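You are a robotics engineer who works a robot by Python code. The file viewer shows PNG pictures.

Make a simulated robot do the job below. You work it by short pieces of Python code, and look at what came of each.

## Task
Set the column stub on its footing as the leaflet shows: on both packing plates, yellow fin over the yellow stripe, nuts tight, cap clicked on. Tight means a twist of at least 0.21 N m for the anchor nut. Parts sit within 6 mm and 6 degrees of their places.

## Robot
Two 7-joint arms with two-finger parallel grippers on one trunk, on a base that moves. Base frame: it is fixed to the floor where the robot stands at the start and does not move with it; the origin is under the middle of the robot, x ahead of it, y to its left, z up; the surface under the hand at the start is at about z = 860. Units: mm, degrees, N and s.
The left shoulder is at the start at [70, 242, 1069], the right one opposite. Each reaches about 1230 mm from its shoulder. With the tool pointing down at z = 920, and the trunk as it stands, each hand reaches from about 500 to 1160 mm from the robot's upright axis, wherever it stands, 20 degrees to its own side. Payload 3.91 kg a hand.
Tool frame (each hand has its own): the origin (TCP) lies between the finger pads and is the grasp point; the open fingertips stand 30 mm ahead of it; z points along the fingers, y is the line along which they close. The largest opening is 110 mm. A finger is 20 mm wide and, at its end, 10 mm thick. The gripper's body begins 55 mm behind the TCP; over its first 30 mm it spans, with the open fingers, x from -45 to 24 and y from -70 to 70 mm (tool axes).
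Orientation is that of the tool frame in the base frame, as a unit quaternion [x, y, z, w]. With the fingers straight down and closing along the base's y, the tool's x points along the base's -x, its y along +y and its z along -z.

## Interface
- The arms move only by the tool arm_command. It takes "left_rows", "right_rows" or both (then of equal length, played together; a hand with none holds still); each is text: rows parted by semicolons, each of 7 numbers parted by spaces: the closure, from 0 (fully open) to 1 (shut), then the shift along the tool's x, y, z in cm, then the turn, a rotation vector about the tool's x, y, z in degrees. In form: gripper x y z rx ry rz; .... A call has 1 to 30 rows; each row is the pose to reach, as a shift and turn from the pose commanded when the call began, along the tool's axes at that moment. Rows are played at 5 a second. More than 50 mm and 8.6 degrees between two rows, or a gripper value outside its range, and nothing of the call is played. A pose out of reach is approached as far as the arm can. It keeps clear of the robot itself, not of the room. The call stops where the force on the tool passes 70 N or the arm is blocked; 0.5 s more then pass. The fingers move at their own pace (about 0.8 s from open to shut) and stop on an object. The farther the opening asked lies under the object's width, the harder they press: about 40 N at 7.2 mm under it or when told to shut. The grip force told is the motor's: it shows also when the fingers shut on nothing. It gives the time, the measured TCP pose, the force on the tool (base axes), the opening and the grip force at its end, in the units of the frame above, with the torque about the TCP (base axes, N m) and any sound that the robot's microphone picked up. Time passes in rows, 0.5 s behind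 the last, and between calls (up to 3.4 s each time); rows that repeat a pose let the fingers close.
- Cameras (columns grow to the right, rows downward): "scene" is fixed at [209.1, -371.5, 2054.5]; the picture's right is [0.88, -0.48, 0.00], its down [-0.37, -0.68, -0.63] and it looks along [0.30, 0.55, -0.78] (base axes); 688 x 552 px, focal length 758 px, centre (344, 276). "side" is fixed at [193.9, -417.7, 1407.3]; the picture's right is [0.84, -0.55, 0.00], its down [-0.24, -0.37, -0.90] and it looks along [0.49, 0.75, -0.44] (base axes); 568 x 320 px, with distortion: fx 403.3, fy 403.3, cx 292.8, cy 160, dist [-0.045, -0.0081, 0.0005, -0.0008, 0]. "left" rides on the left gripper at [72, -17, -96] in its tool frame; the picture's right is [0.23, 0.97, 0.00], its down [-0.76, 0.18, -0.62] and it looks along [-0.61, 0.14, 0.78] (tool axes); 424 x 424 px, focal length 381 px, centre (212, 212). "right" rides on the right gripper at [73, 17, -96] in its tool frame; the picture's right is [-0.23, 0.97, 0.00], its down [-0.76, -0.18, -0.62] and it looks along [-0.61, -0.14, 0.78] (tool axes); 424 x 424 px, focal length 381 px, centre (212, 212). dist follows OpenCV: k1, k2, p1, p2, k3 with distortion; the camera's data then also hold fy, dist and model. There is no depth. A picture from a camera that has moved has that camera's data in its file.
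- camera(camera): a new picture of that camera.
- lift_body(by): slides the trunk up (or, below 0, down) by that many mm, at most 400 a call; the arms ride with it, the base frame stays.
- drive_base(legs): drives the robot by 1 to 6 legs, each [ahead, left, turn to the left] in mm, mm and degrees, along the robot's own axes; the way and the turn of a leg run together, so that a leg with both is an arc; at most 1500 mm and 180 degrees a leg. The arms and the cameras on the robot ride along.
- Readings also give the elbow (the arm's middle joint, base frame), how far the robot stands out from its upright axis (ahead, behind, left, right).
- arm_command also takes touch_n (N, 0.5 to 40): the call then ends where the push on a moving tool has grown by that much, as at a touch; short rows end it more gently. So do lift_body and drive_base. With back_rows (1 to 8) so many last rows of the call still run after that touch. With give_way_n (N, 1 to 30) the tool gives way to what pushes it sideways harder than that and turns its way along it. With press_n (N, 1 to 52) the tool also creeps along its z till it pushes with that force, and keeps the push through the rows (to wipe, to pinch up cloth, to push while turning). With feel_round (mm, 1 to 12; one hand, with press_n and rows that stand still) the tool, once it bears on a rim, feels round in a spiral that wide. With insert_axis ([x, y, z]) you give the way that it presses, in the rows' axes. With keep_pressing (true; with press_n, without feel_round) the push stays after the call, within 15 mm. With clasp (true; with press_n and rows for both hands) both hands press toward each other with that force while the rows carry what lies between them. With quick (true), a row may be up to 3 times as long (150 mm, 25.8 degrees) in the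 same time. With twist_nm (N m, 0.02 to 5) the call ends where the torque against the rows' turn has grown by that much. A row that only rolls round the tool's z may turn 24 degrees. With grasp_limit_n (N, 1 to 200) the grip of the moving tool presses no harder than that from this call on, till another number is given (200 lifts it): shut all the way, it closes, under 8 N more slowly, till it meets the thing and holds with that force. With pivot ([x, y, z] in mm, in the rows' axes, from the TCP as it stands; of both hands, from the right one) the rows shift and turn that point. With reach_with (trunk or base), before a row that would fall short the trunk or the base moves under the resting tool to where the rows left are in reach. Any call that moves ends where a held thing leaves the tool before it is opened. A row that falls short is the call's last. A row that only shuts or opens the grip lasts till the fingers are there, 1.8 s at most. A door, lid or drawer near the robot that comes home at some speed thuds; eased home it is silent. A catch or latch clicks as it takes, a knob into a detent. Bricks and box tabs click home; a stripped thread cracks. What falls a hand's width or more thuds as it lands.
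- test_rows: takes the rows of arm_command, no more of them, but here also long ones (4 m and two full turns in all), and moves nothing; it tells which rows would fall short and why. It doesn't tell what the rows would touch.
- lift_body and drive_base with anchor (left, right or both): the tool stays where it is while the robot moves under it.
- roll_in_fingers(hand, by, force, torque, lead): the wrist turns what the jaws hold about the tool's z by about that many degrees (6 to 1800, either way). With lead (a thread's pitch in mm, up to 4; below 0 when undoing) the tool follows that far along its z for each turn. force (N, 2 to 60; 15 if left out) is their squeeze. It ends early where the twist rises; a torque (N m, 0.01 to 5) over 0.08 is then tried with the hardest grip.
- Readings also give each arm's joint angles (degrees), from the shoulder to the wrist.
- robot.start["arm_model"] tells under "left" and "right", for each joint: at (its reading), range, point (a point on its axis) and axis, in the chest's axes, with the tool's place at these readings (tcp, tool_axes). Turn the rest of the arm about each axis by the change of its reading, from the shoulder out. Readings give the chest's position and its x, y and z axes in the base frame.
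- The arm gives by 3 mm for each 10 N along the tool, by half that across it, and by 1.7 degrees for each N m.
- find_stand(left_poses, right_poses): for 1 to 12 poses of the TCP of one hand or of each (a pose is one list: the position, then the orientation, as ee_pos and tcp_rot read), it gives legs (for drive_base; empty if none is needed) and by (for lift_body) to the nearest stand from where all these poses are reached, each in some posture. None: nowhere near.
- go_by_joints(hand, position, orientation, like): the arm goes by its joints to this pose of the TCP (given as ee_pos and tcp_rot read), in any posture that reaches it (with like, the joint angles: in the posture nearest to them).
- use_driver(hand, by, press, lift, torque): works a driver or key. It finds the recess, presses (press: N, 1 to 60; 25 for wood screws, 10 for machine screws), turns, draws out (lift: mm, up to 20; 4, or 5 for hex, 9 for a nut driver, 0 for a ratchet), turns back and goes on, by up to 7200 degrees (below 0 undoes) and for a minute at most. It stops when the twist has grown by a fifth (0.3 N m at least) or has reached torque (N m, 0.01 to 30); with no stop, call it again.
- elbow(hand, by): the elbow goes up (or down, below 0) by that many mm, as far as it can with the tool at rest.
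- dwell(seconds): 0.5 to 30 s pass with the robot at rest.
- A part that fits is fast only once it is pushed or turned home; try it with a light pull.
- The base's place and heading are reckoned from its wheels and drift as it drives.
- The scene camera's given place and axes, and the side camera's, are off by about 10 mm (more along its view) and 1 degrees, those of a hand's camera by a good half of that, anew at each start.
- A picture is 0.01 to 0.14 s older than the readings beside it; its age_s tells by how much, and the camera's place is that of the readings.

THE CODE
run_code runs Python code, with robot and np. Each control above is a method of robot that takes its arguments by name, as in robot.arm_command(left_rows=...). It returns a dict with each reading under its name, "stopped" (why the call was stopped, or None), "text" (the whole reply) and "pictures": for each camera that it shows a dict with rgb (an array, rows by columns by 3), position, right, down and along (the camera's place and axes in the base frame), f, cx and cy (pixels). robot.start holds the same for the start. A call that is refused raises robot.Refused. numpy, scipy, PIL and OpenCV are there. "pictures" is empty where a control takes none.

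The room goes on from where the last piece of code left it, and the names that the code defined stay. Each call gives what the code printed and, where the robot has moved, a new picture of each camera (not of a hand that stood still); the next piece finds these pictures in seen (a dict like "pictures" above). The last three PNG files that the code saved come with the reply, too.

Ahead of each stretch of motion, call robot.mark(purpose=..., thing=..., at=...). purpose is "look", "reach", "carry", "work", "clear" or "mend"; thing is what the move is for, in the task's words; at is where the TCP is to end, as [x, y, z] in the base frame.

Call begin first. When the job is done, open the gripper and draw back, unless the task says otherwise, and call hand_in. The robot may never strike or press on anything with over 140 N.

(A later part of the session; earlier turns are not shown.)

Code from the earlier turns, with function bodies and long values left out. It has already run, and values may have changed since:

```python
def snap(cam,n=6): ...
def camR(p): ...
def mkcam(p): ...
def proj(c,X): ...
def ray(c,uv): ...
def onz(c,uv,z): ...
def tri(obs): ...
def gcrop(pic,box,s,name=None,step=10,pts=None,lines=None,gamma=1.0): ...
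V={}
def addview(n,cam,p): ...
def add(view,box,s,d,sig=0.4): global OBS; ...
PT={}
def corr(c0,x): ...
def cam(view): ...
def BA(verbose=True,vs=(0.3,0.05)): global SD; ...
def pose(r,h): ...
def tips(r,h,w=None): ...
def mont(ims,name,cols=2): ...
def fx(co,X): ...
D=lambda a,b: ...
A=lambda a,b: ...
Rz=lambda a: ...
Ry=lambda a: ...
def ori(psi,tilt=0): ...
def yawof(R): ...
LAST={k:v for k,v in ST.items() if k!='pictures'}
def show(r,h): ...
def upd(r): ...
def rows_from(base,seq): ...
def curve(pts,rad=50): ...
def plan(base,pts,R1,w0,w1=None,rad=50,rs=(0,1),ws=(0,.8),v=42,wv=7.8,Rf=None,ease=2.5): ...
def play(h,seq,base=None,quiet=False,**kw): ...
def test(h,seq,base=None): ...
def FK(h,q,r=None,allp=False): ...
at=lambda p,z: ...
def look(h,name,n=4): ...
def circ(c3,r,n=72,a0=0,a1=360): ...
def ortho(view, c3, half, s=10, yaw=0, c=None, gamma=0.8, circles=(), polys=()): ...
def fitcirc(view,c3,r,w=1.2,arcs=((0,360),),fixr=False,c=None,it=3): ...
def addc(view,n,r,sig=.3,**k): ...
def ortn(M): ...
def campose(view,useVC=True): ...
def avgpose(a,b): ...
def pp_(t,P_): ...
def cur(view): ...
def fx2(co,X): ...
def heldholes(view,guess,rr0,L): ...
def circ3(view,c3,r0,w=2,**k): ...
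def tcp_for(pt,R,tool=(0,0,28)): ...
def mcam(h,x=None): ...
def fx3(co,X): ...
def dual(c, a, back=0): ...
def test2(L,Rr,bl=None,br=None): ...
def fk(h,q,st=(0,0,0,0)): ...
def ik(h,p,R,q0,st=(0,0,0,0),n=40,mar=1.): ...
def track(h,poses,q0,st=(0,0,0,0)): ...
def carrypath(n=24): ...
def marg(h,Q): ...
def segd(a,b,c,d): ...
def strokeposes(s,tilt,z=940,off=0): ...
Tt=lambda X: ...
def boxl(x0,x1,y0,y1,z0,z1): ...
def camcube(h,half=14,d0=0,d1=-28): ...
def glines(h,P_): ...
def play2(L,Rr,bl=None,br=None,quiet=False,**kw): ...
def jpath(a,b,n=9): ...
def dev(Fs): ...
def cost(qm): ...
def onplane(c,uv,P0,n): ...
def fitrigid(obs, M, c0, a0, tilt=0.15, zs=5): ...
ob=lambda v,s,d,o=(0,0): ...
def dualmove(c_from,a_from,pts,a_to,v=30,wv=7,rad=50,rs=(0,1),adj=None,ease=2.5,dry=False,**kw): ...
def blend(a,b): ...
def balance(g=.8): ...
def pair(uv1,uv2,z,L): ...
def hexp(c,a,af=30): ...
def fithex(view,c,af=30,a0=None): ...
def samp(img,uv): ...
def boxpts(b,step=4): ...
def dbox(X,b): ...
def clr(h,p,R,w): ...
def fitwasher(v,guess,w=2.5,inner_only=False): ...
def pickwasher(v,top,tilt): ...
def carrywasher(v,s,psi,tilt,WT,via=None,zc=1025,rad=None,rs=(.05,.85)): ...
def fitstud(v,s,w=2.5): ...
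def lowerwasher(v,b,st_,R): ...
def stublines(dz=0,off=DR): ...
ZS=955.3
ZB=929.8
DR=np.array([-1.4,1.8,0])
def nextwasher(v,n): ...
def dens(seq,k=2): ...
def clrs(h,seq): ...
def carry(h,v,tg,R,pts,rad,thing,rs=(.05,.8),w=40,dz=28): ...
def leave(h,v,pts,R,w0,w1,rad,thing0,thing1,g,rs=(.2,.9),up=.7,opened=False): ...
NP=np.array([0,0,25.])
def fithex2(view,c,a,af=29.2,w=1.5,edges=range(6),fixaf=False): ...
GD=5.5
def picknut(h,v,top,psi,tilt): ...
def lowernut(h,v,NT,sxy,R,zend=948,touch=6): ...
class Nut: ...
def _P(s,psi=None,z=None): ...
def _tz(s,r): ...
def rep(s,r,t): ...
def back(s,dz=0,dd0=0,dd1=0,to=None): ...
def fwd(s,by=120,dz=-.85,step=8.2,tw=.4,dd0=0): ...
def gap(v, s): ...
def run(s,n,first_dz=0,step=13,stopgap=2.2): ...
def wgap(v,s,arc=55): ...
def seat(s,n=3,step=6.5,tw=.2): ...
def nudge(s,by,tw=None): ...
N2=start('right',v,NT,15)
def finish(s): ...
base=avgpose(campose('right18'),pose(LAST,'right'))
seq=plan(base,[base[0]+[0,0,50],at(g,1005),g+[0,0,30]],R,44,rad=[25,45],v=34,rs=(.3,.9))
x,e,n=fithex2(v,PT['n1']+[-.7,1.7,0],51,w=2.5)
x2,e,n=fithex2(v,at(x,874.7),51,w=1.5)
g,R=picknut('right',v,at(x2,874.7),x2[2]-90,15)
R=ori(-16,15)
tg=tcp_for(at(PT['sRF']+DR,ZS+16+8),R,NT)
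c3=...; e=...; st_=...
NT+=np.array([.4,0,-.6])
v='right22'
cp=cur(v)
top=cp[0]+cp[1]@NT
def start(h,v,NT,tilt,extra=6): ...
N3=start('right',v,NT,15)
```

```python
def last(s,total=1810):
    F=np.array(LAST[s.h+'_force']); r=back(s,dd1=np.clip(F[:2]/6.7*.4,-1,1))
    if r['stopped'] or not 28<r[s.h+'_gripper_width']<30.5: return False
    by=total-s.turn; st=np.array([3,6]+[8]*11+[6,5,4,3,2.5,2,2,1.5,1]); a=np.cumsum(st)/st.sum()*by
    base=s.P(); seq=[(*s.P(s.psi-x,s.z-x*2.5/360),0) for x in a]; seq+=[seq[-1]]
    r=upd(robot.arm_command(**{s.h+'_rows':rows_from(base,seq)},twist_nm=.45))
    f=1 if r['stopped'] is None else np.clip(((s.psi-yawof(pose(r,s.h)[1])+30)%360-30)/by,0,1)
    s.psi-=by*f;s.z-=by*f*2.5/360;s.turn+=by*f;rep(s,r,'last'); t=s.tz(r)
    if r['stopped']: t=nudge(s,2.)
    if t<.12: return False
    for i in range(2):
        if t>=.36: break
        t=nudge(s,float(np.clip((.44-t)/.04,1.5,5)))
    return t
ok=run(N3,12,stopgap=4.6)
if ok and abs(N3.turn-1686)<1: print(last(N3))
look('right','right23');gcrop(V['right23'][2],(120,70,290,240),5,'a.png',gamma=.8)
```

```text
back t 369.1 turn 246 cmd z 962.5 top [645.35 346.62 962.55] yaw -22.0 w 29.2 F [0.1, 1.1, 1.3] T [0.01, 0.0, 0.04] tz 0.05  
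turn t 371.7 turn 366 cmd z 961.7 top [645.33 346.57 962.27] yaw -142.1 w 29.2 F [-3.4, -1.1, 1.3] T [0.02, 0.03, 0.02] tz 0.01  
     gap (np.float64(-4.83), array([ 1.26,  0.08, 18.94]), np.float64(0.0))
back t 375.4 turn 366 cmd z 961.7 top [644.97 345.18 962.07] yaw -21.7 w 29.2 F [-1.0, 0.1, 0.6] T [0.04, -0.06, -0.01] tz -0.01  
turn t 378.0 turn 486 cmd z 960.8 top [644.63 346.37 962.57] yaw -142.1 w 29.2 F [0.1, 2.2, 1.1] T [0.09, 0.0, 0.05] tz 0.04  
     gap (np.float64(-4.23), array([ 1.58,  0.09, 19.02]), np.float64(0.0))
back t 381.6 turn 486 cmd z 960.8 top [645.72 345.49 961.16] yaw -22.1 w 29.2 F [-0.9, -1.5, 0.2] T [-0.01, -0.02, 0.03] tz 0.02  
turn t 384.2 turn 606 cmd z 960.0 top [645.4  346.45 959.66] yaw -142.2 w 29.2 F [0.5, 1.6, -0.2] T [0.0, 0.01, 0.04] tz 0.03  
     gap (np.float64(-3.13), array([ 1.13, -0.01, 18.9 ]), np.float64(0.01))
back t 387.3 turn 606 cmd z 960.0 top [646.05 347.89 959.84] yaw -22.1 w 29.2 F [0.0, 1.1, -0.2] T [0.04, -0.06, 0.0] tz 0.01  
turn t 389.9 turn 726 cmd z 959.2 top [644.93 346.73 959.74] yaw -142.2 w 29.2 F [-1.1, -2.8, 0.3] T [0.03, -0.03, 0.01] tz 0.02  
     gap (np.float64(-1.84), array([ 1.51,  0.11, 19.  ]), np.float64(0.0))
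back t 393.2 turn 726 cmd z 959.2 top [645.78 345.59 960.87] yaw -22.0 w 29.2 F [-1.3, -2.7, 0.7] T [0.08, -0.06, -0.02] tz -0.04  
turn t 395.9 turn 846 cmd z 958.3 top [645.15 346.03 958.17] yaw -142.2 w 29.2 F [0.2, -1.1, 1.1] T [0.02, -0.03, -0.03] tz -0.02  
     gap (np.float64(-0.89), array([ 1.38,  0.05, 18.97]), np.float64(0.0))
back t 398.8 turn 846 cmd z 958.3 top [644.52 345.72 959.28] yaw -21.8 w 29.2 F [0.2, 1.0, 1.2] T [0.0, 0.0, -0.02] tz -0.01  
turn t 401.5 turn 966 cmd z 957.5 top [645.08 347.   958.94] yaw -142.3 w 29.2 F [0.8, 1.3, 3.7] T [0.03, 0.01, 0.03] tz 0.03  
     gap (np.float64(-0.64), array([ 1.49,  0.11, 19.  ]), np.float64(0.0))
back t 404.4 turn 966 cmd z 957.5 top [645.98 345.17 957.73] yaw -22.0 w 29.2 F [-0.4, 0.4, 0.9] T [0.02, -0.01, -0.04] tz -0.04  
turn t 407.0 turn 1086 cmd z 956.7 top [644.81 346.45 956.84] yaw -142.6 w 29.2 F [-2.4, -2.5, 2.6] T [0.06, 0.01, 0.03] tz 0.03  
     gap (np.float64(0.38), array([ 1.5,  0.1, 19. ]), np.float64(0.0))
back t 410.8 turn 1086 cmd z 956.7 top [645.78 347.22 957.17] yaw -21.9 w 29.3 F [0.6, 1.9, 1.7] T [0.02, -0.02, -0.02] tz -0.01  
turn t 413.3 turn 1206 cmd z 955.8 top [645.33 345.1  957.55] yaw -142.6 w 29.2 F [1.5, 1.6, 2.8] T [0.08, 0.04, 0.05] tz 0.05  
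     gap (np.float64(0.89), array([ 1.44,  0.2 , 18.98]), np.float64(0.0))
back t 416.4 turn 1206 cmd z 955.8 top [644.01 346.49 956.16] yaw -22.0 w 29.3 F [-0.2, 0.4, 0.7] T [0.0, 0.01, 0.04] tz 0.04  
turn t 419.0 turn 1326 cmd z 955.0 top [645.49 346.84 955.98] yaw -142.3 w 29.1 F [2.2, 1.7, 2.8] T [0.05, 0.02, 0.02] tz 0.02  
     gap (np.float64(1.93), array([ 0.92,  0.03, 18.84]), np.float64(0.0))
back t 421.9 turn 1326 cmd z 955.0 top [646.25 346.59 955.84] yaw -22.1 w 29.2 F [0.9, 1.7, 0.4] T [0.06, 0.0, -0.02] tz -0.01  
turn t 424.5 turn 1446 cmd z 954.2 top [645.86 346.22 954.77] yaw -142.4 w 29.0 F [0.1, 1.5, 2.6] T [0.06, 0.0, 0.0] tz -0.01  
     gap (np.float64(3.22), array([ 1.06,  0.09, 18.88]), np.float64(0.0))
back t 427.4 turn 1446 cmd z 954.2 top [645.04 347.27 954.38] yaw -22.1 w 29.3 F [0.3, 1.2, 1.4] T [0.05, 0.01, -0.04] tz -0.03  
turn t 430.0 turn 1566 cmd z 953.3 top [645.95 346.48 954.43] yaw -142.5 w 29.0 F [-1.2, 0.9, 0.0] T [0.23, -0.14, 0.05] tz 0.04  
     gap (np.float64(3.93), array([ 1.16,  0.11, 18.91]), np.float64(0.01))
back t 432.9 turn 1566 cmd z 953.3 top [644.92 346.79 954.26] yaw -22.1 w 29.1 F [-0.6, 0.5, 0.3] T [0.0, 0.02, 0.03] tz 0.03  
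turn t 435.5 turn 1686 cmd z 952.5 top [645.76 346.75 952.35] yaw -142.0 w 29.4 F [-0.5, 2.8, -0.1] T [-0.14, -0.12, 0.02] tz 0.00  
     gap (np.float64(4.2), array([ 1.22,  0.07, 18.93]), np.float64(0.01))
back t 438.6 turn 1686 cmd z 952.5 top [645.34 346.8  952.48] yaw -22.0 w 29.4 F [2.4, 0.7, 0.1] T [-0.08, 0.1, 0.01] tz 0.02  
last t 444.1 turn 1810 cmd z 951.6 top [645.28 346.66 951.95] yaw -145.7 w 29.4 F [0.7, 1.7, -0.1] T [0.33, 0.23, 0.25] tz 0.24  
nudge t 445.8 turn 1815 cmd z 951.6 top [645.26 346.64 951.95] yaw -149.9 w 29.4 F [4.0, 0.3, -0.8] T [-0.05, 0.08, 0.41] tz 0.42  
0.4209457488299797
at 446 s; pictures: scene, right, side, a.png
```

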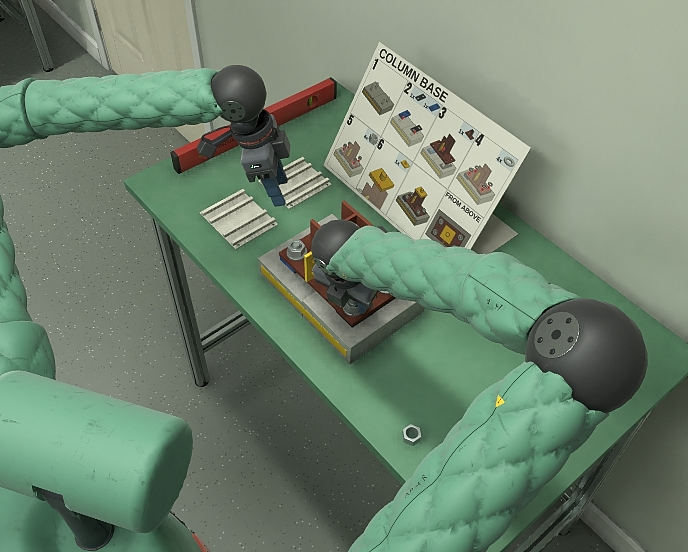

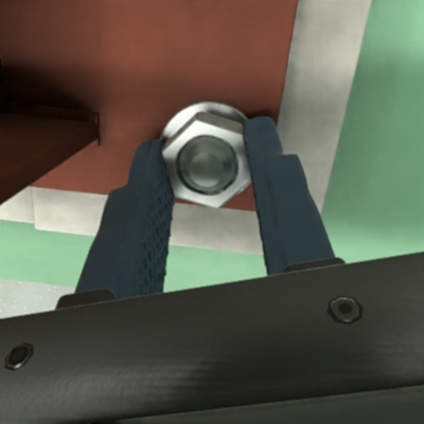

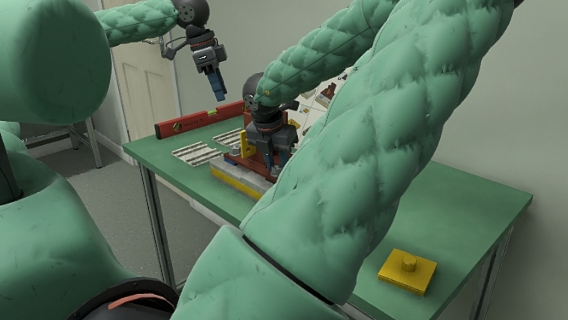

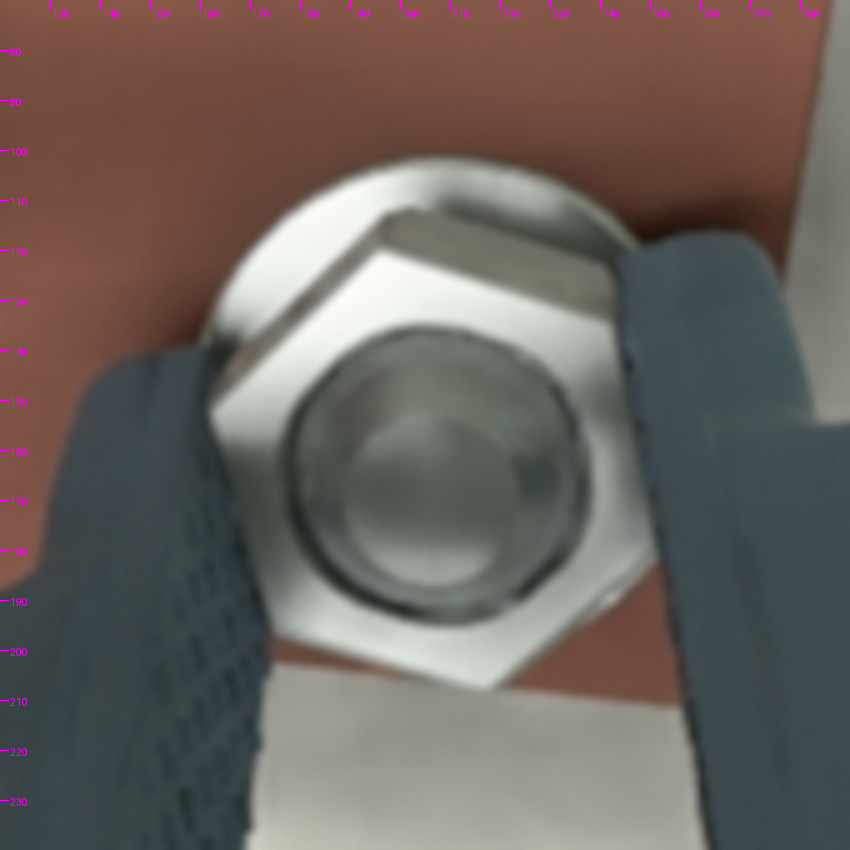

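```python
base=avgpose(campose('right23'),pose(LAST,'right'))
qc=(PT['q1']+PT['q2']+PT['q3']+PT['q4'])/4; qa=np.mean([A('q1','q2'),A('q4','q3'),A('q4','q1')-90,A('q3','q2')-90]); print(qc,qa,PT['qk'])
R=ori(qa-180); g=qc+[.5,1.5,31]
seq=plan(base,[base[0]+[0,0,55],np.array([655,250,1040.]),at(g,1010),g+[0,0,55]],R,44,50,rad=[22,40,45],v=40,rs=(.3,.9));clrs('right',seq)
robot.mark(purpose='clear',thing='anchor nut',at=(g+[0,0,55]).tolist())
play('right',[(*base,44)]+seq,base)
look('scene','scene11'); x,f=fithex('scene11',PT['n4'],29,36);print(x,f,PT['n4'])
look('left','left46'); base=cur('left46')
R=ori(36.6-90,-15); g=tcp_for(PT['n4']+[.5,1.3,-GD],R,NP)
seq=plan(base,[np.array([575,330,1130.]),at(g,1000),g+[0,0,30]],R,44,rad=[90,55],v=42,rs=(.2,.9));c_=clrs('left',seq);test('left',seq,base)
if np.linalg.norm(x[:2]-PT['n4'][:2])<2 and f<-30 and c_>9:
    robot.mark(purpose='reach',thing='anchor nut',at=g.tolist())
    play('left',seq,base)
    v='left47';look('left',v);pp_('l',campose(v));print(g)
    x,e,n=fithex2(v,PT['n4']+[.5,1.3,0],36.6,w=2.5);print(x,e,n,PT['n4'],fitcirc(v,at(x,874.7),10.8,w=1))
```

```text
[704.82 -30.19 871.92] 23.98430837185457 [703.41 -31.29 895.52]
clear: stub 13 (row 1.0) leaflet 234 forearm 76 other arm 204, rows 15, ik 0.1 12@j3
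t 451.2 stop None | p [698.2 -29.1 958.4] yaw -157.16 z [-0.005, -0.003, -1.0] w 50.3 gf 0.1 F [-0.1, 0.0, -0.7] T [-0.01, 0.01, 0.04] q [129.7, 53.6, -124.7, 129.9, -73.1, 75.3, 61.5]
    {"right joints allow a turn about the tool's z of": [110.0, -230.0]}
[625.61 101.54  36.59  28.84] -64.98081792016806 [626.16 101.98 874.76]
clear: stub 39 (row 2.0) leaflet 316 forearm 104 other arm 155, rows 15, ik 0.1 14@j4
every row is in reach
t 455.4 stop None | p [623.1 110.2 922.2] yaw -53.31 z [0.157, -0.205, -0.966] w 44.1 gf 0.0 F [0.0, 0.6, -0.4] T [-0.02, -0.02, -0.01] q [115.4, 26.4, -109.6, 127.7, 96.0, -57.3, 28.0]
    {"left joints allow a turn about the tool's z of": [200.0, -190.0]}
l [622.56 110.99 922.85] yaw -53.36 [0.1562, -0.2031, -0.9666]
[622.8  108.48 893.41]
[626.54 104.25  36.02  28.97] 0.09426835764827324 52 [626.16 101.98 874.76] (array([626.43, 103.94, 874.7 ]), np.float64(10.685256785942299), np.float64(0.09243634939238632), np.int64(72))
at 455 s; pictures: scene, right, left, side
```

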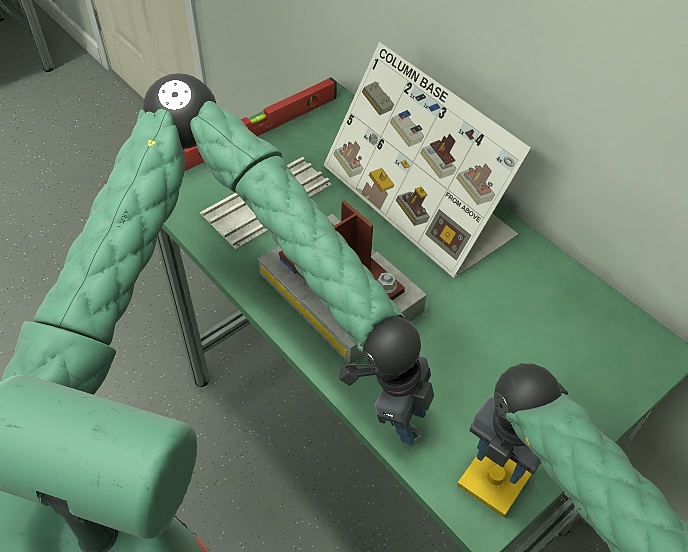

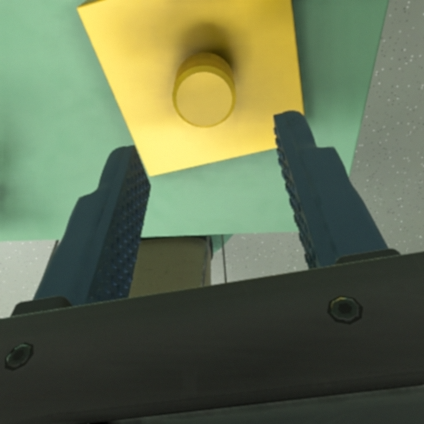

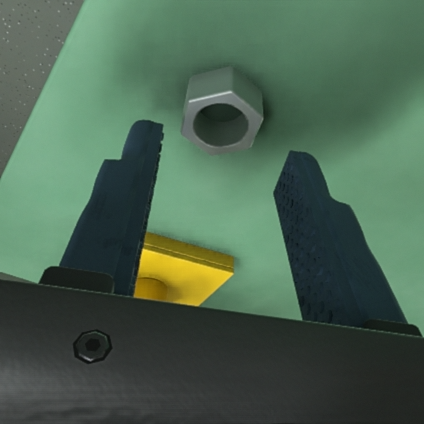

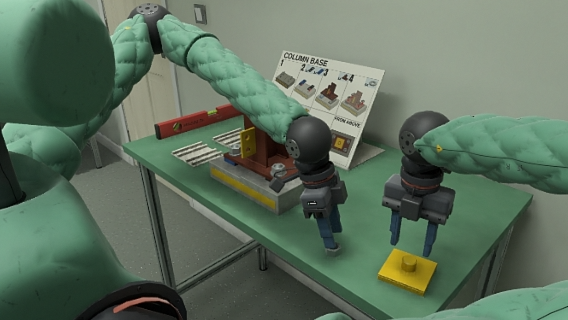

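```python
look('left',v);x2,e,n=fithex2(v,at(x,874.7),36.3,w=1.5);print(x2,e,n); assert e<.15 and n>45 and np.linalg.norm(x2[:2]-x[:2])<1
g,R=picknut('left',v,at(x2,874.7),36.3-90,-15)
v='left48';look('left',v);cp=campose(v);pp_('l',cp);print(g)
NT=NP+R.T@np.array([0,0,GD])
print([(a,np.round(clr('left',tcp_for(at(PT['sLB']+DR,951),ori(a,-15),NT),ori(a,-15),42)).tolist()) for a in(-8,-12,-16,-22,-142,-146,-150,-154)])
R=ori(-14,-15); tg=tcp_for(at(PT['sLB']+DR+[.8,-.8,0],ZS+16+22),R,NT)
if 27<LAST['left_gripper_width']<31 and carry('left',v,tg,R,[at(g,1010),np.array([645,320,1128.]),at(tg+[-5,14,0],1128),tg+[0,0,30]],[60,80,45,15],'anchor nut',w=30):
    v='left49';look('left',v);cp=campose(v);pp_('l',cp)
    top=cp[0]+cp[1]@NT
    c3,rr,e,m=fitcirc(v,top,10.8,w=2);print(c3,rr,e,m,cp[1].T@(c3-cp[0])); print(fithex2(v,c3,yawof(cp[1])+90,edges=(1,2,4,5)))
    w_=fitcirc(v,at(PT['sLB']+DR,ZB+4.7),19.9,w=3,arcs=((60,130),(230,300)));print(w_)
    t=fitcirc(v,at(w_[0],ZS),6,w=1.5,arcs=((110,250),),fixr=True);print(t)
    k=fitcirc(v,at(w_[0],ZS-6),10,w=1.5,arcs=((110,250),),fixr=True);print(k)
    mont([ortho(v,c3,30,10,0,circles=[(c3,10.8)]),ortho(v,t[0],30,10,0,circles=[(t[0],6)],gamma=1.3)],'a.png')
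```

```text
[626.6  104.21  35.96  29.  ] 0.09876518772831311 53
t 457.7 stop None | p [623.6 107.6 892.8] yaw -53.79 z [0.15, -0.214, -0.965] w 29.3 gf 40.5 F [0.6, -0.1, -0.3] T [0.01, -0.03, 0.02] q [113.5, 25.7, -111.4, 127.8, 93.0, -55.4, 28.8]
    {'left_mean force': [0.1, -0.12, -0.1], 'right_mean force': [-0.22, 0.02, -0.02], "left joints allow a turn about the tool's z of": [200.0, -140.0]}
l [622.19 108.38 891.21] yaw -53.79 [0.1499, -0.2144, -0.9652]
[622.77 109.42 893.35]
[(-8, [7.0, 162.0]), (-12, [10.0, 161.0]), (-16, [11.0, 159.0]), (-22, [12.0, 157.0]), (-142, [12.0, 133.0]), (-146, [11.0, 129.0]), (-150, [10.0, 125.0]), (-154, [7.0, 122.0])]
clear: stub 13 (row 19.0) leaflet 183 forearm 87 other arm 155, rows 20, ik 0.1 16@j4
t 462.8 stop None | p [ 683.1  529.6 1014. ] yaw -13.89 z [0.252, -0.061, -0.966] w 29.3 gf 40.2 F [0.1, -0.2, -0.8] T [0.0, 0.0, 0.02] q [123.4, 60.3, -115.6, 114.0, 100.7, -72.9, 19.5]
    {"left joints allow a turn about the tool's z of": [190.0, -150.0]}
[ 682.65  530.63 1011.95]
l [ 682.11  531.23 1014.11] yaw -14.02 [0.2539, -0.0625, -0.9652]
[690.11 529.66 995.48] 10.851270228793597 0.10551797749961178 72 [-2.99  0.4  20.11]
(array([690.02, 529.85,  75.63,  29.4 ]), np.float64(0.03330599403046364), 34)
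(array([689.85, 528.65, 934.5 ]), np.float64(20.037927672398975), np.float64(0.07346813683899711), np.int64(28))
(array([690.72, 528.78, 955.3 ]), 6, np.float64(0.07427532879192), np.int64(28))
(array([690.36, 528.82, 949.3 ]), 10, np.float64(0.08506995414911334), np.int64(26))
at 463 s; pictures: scene, left, side, a.png
```

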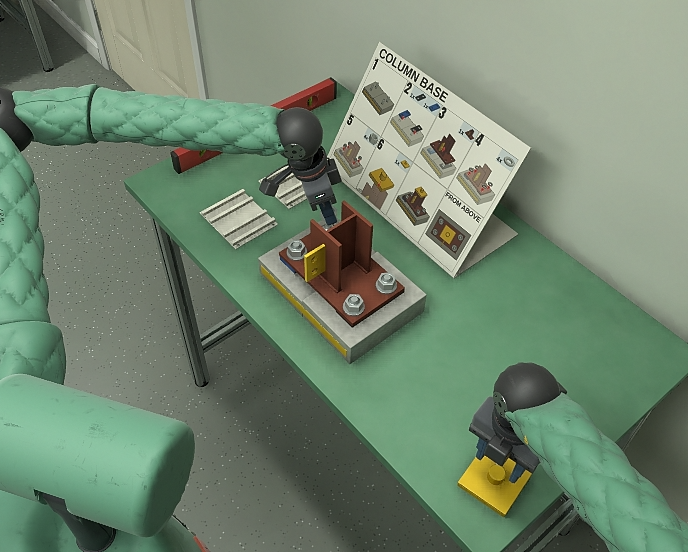

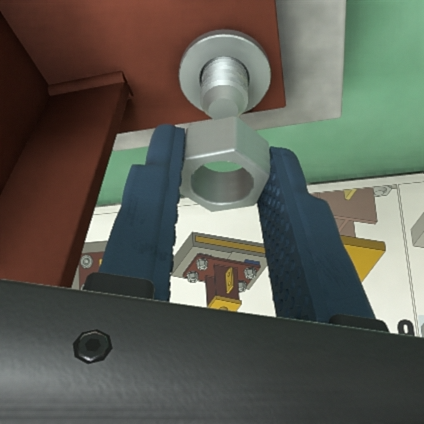

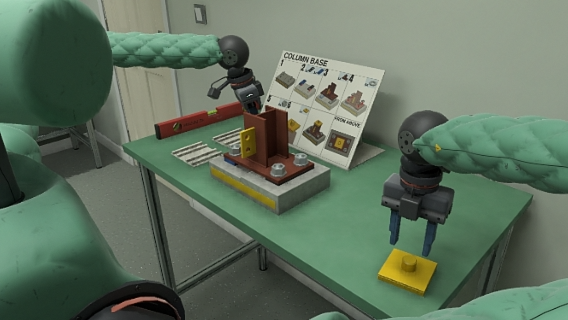

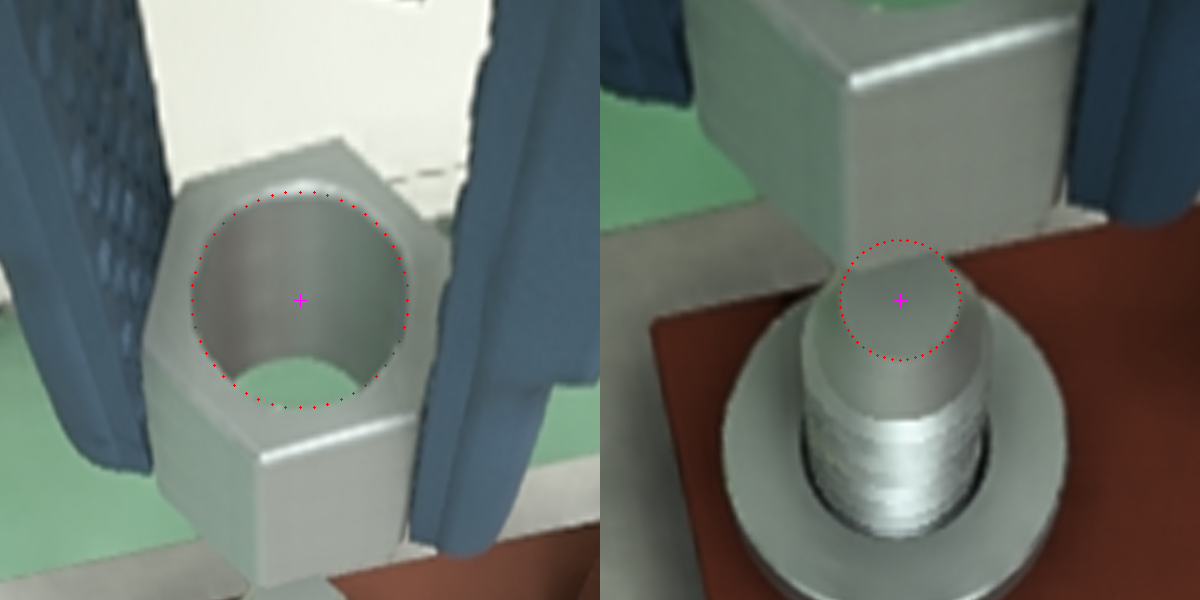

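```python
NT=np.array([-2.7,.15,19.6])
r=lowernut('left','left49',NT,[689.8,528.9],R,zend=955)
v='left50';look('left',v);cp=cur(v);pp_('l',cp);top=cp[0]+cp[1]@NT;print(top)
N4=start('left',v,NT,-15,extra=8)
if N4 and LAST['stopped'] is None: run(N4,1,first_dz=1.3,step=8.2)
```

```text
t 465.5 stop stopped in row 11 (left hand): the force on the tool changed by as much as was asked; the commanded pose now lies on the row's line, as far along as the tool got | p [683.  530.9 981.8] yaw -13.89 z [0.252, -0.061, -0.966] w 29.3 gf 39.6 F [0.9, 3.6, -0.1] T [-0.01, -0.03, -0.02] q [120.9, 60.7, -115.8, 114.9, 98.2, -71.0, 20.4]
    {"left joints allow a turn about the tool's z of": [190.0, -150.0], 'stopped in row 11 (left hand)': "the force on the tool changed by as much as was asked; the commanded pose now lies on the row's line, as far along as the tool got"}
l [683.15 531.65 982.3 ] yaw -13.87 [0.2537, -0.0607, -0.9654]
[690.69 529.98 964.08]
gap (np.float64(-7.38), array([-2.7 ,  0.31, 19.6 ]), np.float64(0.05))
clear: stub 11 (row 17.0) leaflet 121 forearm 65 other arm 560, rows 18, ik 0.1 20@j6
every row is in reach
first t 469.5 turn 128 cmd z 962.0 top [685.6  528.39 962.23] yaw -141.6 w 29.3 F [-13.9, -2.9, 7.2] T [-0.05, 0.04, -0.01] tz 0.04  
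     gap (np.float64(-6.38), array([-2.78,  0.07, 19.62]), np.float64(0.04))
back t 472.3 turn 128 cmd z 963.3 top [690.46 529.34 963.65] yaw -21.6 w 29.3 F [-1.3, 1.7, 1.7] T [0.05, 0.01, 0.06] tz 0.05  
turn t 476.1 turn 248 cmd z 962.5 top [686.51 528.97 961.47] yaw -142.1 w 29.3 F [-9.7, -0.8, 3.2] T [0.11, -0.08, 0.01] tz 0.05  
     gap (np.float64(-5.59), array([-3.11,  0.04, 19.71]), np.float64(0.02))
at 476 s; pictures: scene, left, side
```

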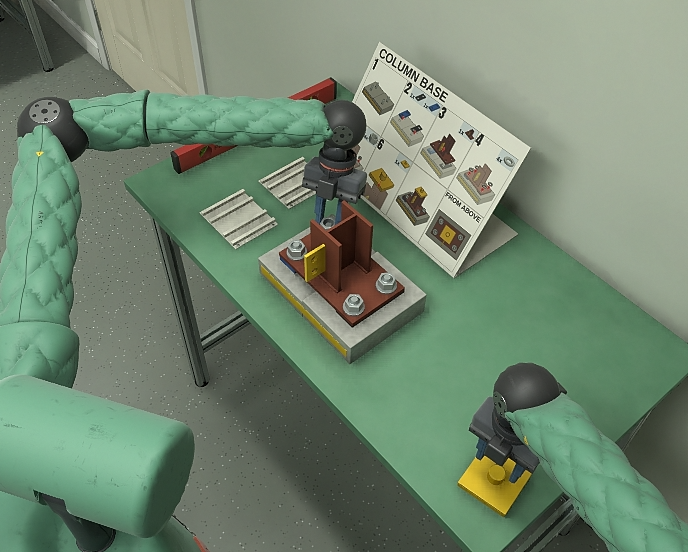

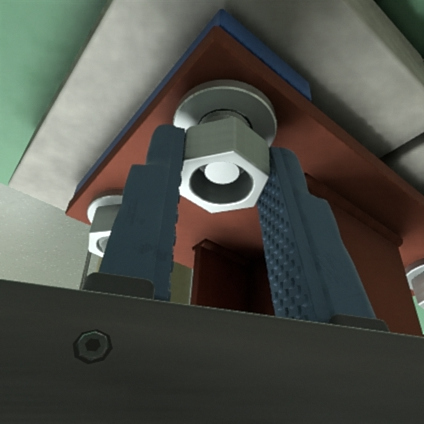

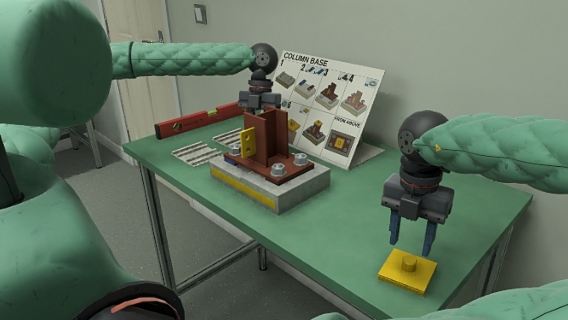

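```python
ok=run(N4,12,first_dz=1.0,stopgap=4.6)
if ok and abs(N4.turn-1688)<1: print(last(N4,1813))
look('left','left51');gcrop(V['left51'][2],(140,70,310,240),5,'a.png',gamma=.6)
```

```text
back t 478.9 turn 248 cmd z 963.5 top [689.59 528.53 963.26] yaw -21.6 w 29.3 F [3.0, 0.8, 1.2] T [0.06, 0.05, -0.02] tz -0.03  
turn t 481.4 turn 368 cmd z 962.6 top [687.44 528.24 962.8 ] yaw -142.1 w 29.3 F [-6.3, -1.5, -0.5] T [0.08, -0.05, 0.01] tz 0.03  
     gap (np.float64(-4.89), array([-1.5 , -0.12, 19.27]), np.float64(0.02))
back t 486.3 turn 368 cmd z 962.6 top [689.64 529.29 961.55] yaw -21.7 w 29.3 F [-0.6, 2.3, 0.7] T [0.04, 0.0, -0.01] tz -0.02  
turn t 488.9 turn 488 cmd z 961.8 top [686.97 528.79 961.08] yaw -141.6 w 29.3 F [-2.6, 0.7, 0.2] T [0.06, -0.04, 0.02] tz 0.04  
     gap (np.float64(-4.05), array([-2.36, -0.03, 19.51]), np.float64(0.04))
back t 492.1 turn 488 cmd z 961.8 top [689.45 528.63 961.75] yaw -21.7 w 29.3 F [0.8, 2.0, 0.0] T [-0.05, 0.06, 0.04] tz 0.02  
turn t 494.7 turn 608 cmd z 961.0 top [688.01 529.26 960.47] yaw -142.0 w 29.3 F [-3.1, 0.8, 2.1] T [0.05, -0.02, 0.01] tz 0.03  
     gap (np.float64(-3.3), array([-1.88, -0.09, 19.38]), np.float64(0.02))
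back t 497.6 turn 608 cmd z 961.0 top [691.62 528.59 961.58] yaw -21.6 w 29.2 F [0.1, -0.8, 2.3] T [-0.03, -0.02, 0.01] tz 0.02  
turn t 500.2 turn 728 cmd z 960.1 top [686.09 527.64 960.19] yaw -141.9 w 29.3 F [-4.6, -2.6, 1.1] T [-0.03, 0.0, 0.0] tz 0.01  
     gap (np.float64(-2.41), array([-1.27, -0.18, 19.21]), np.float64(0.01))
back t 503.5 turn 728 cmd z 960.1 top [689.5  528.59 958.83] yaw -21.9 w 29.3 F [-0.7, -0.4, 1.0] T [0.0, 0.0, 0.08] tz 0.08  
turn t 506.1 turn 848 cmd z 959.3 top [687.5  528.02 958.46] yaw -141.9 w 29.3 F [-1.0, -0.1, 0.4] T [0.01, -0.02, 0.01] tz 0.01  
     gap (np.float64(-1.56), array([-1.7 , -0.09, 19.33]), np.float64(0.02))
back t 509.2 turn 848 cmd z 959.3 top [691.96 528.54 958.45] yaw -21.5 w 29.3 F [1.2, -1.9, -0.5] T [0.01, 0.0, -0.02] tz -0.01  
turn t 511.7 turn 968 cmd z 958.5 top [686.24 527.88 959.16] yaw -142.1 w 29.3 F [-3.1, 0.9, -0.2] T [0.08, -0.08, 0.01] tz 0.03  
     gap (np.float64(-0.56), array([-1.01, -0.13, 19.15]), np.float64(0.04))
back t 514.8 turn 968 cmd z 958.5 top [689.95 529.9  957.05] yaw -22.0 w 29.3 F [1.9, 0.7, -0.7] T [-0.03, -0.02, 0.08] tz 0.07  
turn t 517.5 turn 1088 cmd z 957.6 top [687.02 527.84 956.08] yaw -142.1 w 29.3 F [-1.8, 0.7, 0.7] T [0.08, -0.03, 0.01] tz 0.02  
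     gap (np.float64(0.02), array([-1.15, -0.03, 19.18]), np.float64(0.02))
back t 520.5 turn 1088 cmd z 957.6 top [690.04 530.19 956.75] yaw -22.1 w 29.3 F [2.0, -0.7, 1.2] T [0.02, -0.02, -0.02] tz -0.02  
turn t 523.1 turn 1208 cmd z 956.8 top [685.86 528.06 955.66] yaw -141.8 w 29.3 F [-1.3, -0.5, 0.0] T [0.04, -0.07, 0.05] tz 0.05  
     gap (np.float64(0.9), array([-1.  , -0.06, 19.14]), np.float64(0.04))
back t 526.3 turn 1208 cmd z 956.8 top [690.41 528.3  956.23] yaw -21.7 w 29.3 F [-2.5, 0.0, 0.3] T [-0.13, 0.07, 0.0] tz 0.01  
turn t 528.9 turn 1328 cmd z 956.0 top [686.77 526.83 955.46] yaw -141.8 w 29.3 F [0.6, -1.1, 0.1] T [0.06, -0.04, 0.08] tz 0.07  
     gap (np.float64(1.69), array([-1.49, -0.06, 19.28]), np.float64(0.04))
back t 532.4 turn 1328 cmd z 956.0 top [691.55 529.43 956.55] yaw -21.7 w 29.3 F [3.6, 1.7, 1.6] T [0.08, -0.03, -0.03] tz -0.05  
turn t 535.0 turn 1448 cmd z 955.1 top [685.7  527.21 954.77] yaw -142.1 w 29.3 F [-3.4, 0.2, 0.8] T [0.02, 0.01, 0.0] tz 0.02  
     gap (np.float64(2.52), array([-0.5 , -0.18, 19.01]), np.float64(0.01))
back t 538.0 turn 1448 cmd z 955.1 top [692.45 528.83 953.95] yaw -21.7 w 29.0 F [1.2, -1.7, 1.0] T [-0.03, -0.04, 0.01] tz 0.02  
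turn t 540.6 turn 1568 cmd z 954.3 top [685.19 526.29 952.77] yaw -141.7 w 29.0 F [0.1, -0.8, 0.0] T [-0.04, -0.07, 0.04] tz 0.03  
     gap (np.float64(-2.23), array([-0.51, -0.13, 19.01]), np.float64(0.34))
back t 543.9 turn 1568 cmd z 954.3 top [691.34 528.48 953.65] yaw -21.9 w 29.0 F [1.4, -1.2, 0.7] T [0.01, 0.0, 0.02] tz 0.02  
turn t 546.6 turn 1688 cmd z 953.5 top [685.98 527.08 952.94] yaw -142.0 w 29.0 F [-2.0, -1.1, -0.5] T [-0.02, -0.07, 0.04] tz 0.04  
     gap (np.float64(4.38), array([-0.65, -0.06, 19.05]), np.float64(0.25))
back t 549.7 turn 1688 cmd z 953.5 top [690.81 527.3  951.93] yaw -21.6 w 29.0 F [-2.1, -0.8, 0.2] T [0.02, 0.02, 0.02] tz 0.03  
last t 555.2 turn 1812 cmd z 952.6 top [686.81 528.9  951.89] yaw -145.5 w 29.0 F [-3.9, 1.9, 0.3] T [0.28, 0.43, -0.05] tz -0.02 stopped in row 22 (left hand): the torque grew by the amount asked; the commanded pose is now the measured one 
nudge t 556.1 turn 1814 cmd z 952.6 top [686.81 528.93 951.89] yaw -146.4 w 29.0 F [-0.2, 0.4, 0.8] T [-0.18, -0.2, 0.48] tz 0.48  
0.48343130414965796
at 556 s; pictures: scene, left, side, a.png
```

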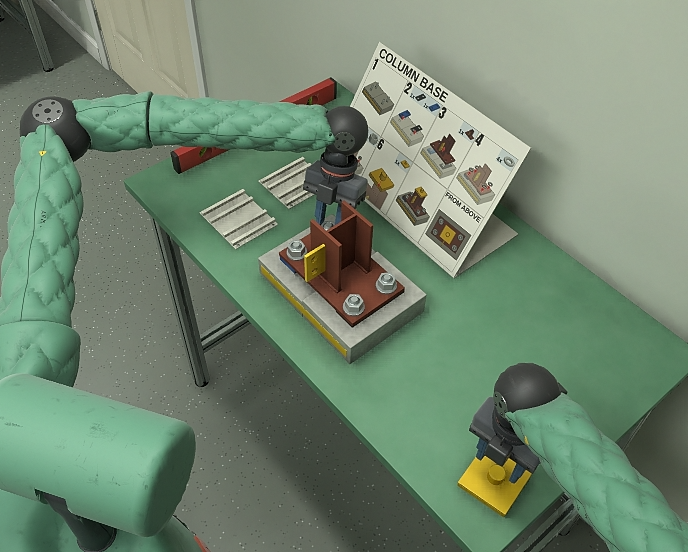

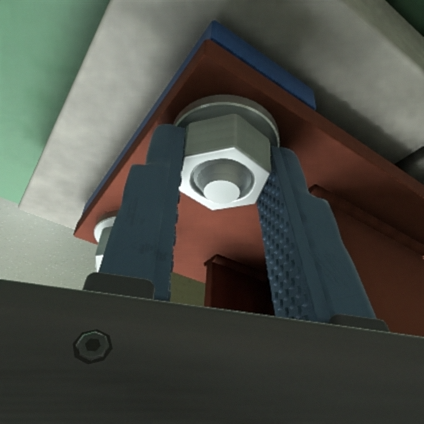

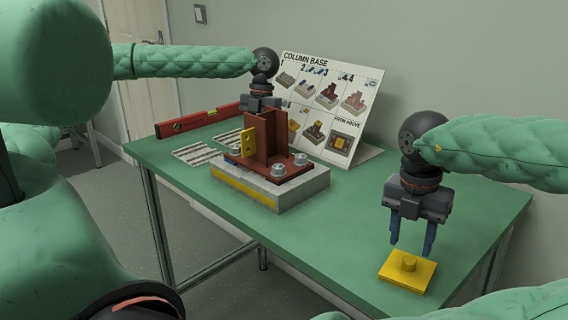

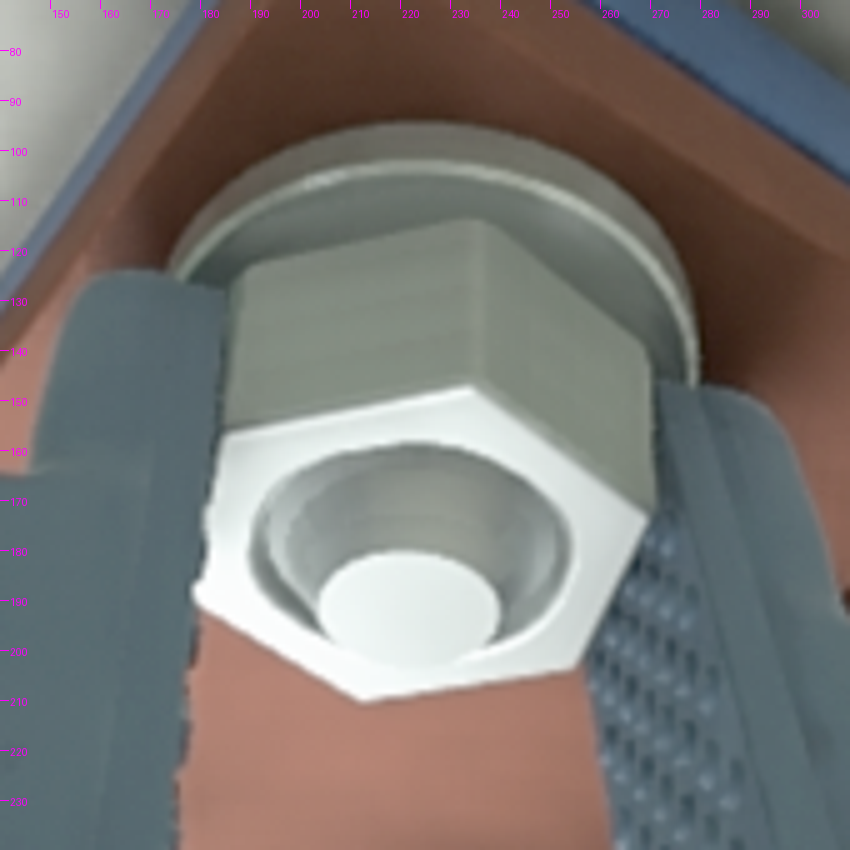

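```python
base=N4.P(); park=np.array([645,620,1160.])
seq=plan(base,[base[0]+[0,2,55],park],ori(-100,-15),44,100,rad=30,v=38,rs=(.25,1),ws=(.4,1));clrs('left',seq)
robot.mark(purpose='clear',thing='anchor nut',at=park.tolist())
play('left',[(*base,44)]+seq,base)
v='right24';look('right',v);pp_('r',campose(v));look('left','left52');look('scene','scene12');look('side','side12')
Q=np.array([PT[n] for n in('q1','q2','q3','q4','q1')])
ortho(v,qc,60,9,qa,polys=[Q],gamma=1).save('a.png')
gcrop(V['left47'][2],(130,215,260,320),7,'b.png',gamma=.7)
gcrop(V['left52'][2],(90,60,350,300),4,'c.png',gamma=.7)
```

```text
clear: stub 11 (row 0.0) leaflet 131 forearm 75 other arm 561, rows 11, ik 0.0 14@j6
t 559.4 stop None | p [ 645.4  618.4 1158.9] yaw -99.90 z [-0.045, -0.255, -0.966] w 98.2 gf 0.1 F [0.2, -0.3, 0.4] T [-0.02, -0.01, 0.0] q [125.2, 61.3, -106.0, 96.6, 123.0, -100.3, -79.0]
    {"left joints allow a turn about the tool's z of": [90.0, -260.0]}
r [697.27 -30.68 956.64] yaw -157.27 [-0.0066, -0.0037, -1.0]
at 559 s; pictures: scene, left, side, a.png, b.png, c.png
```

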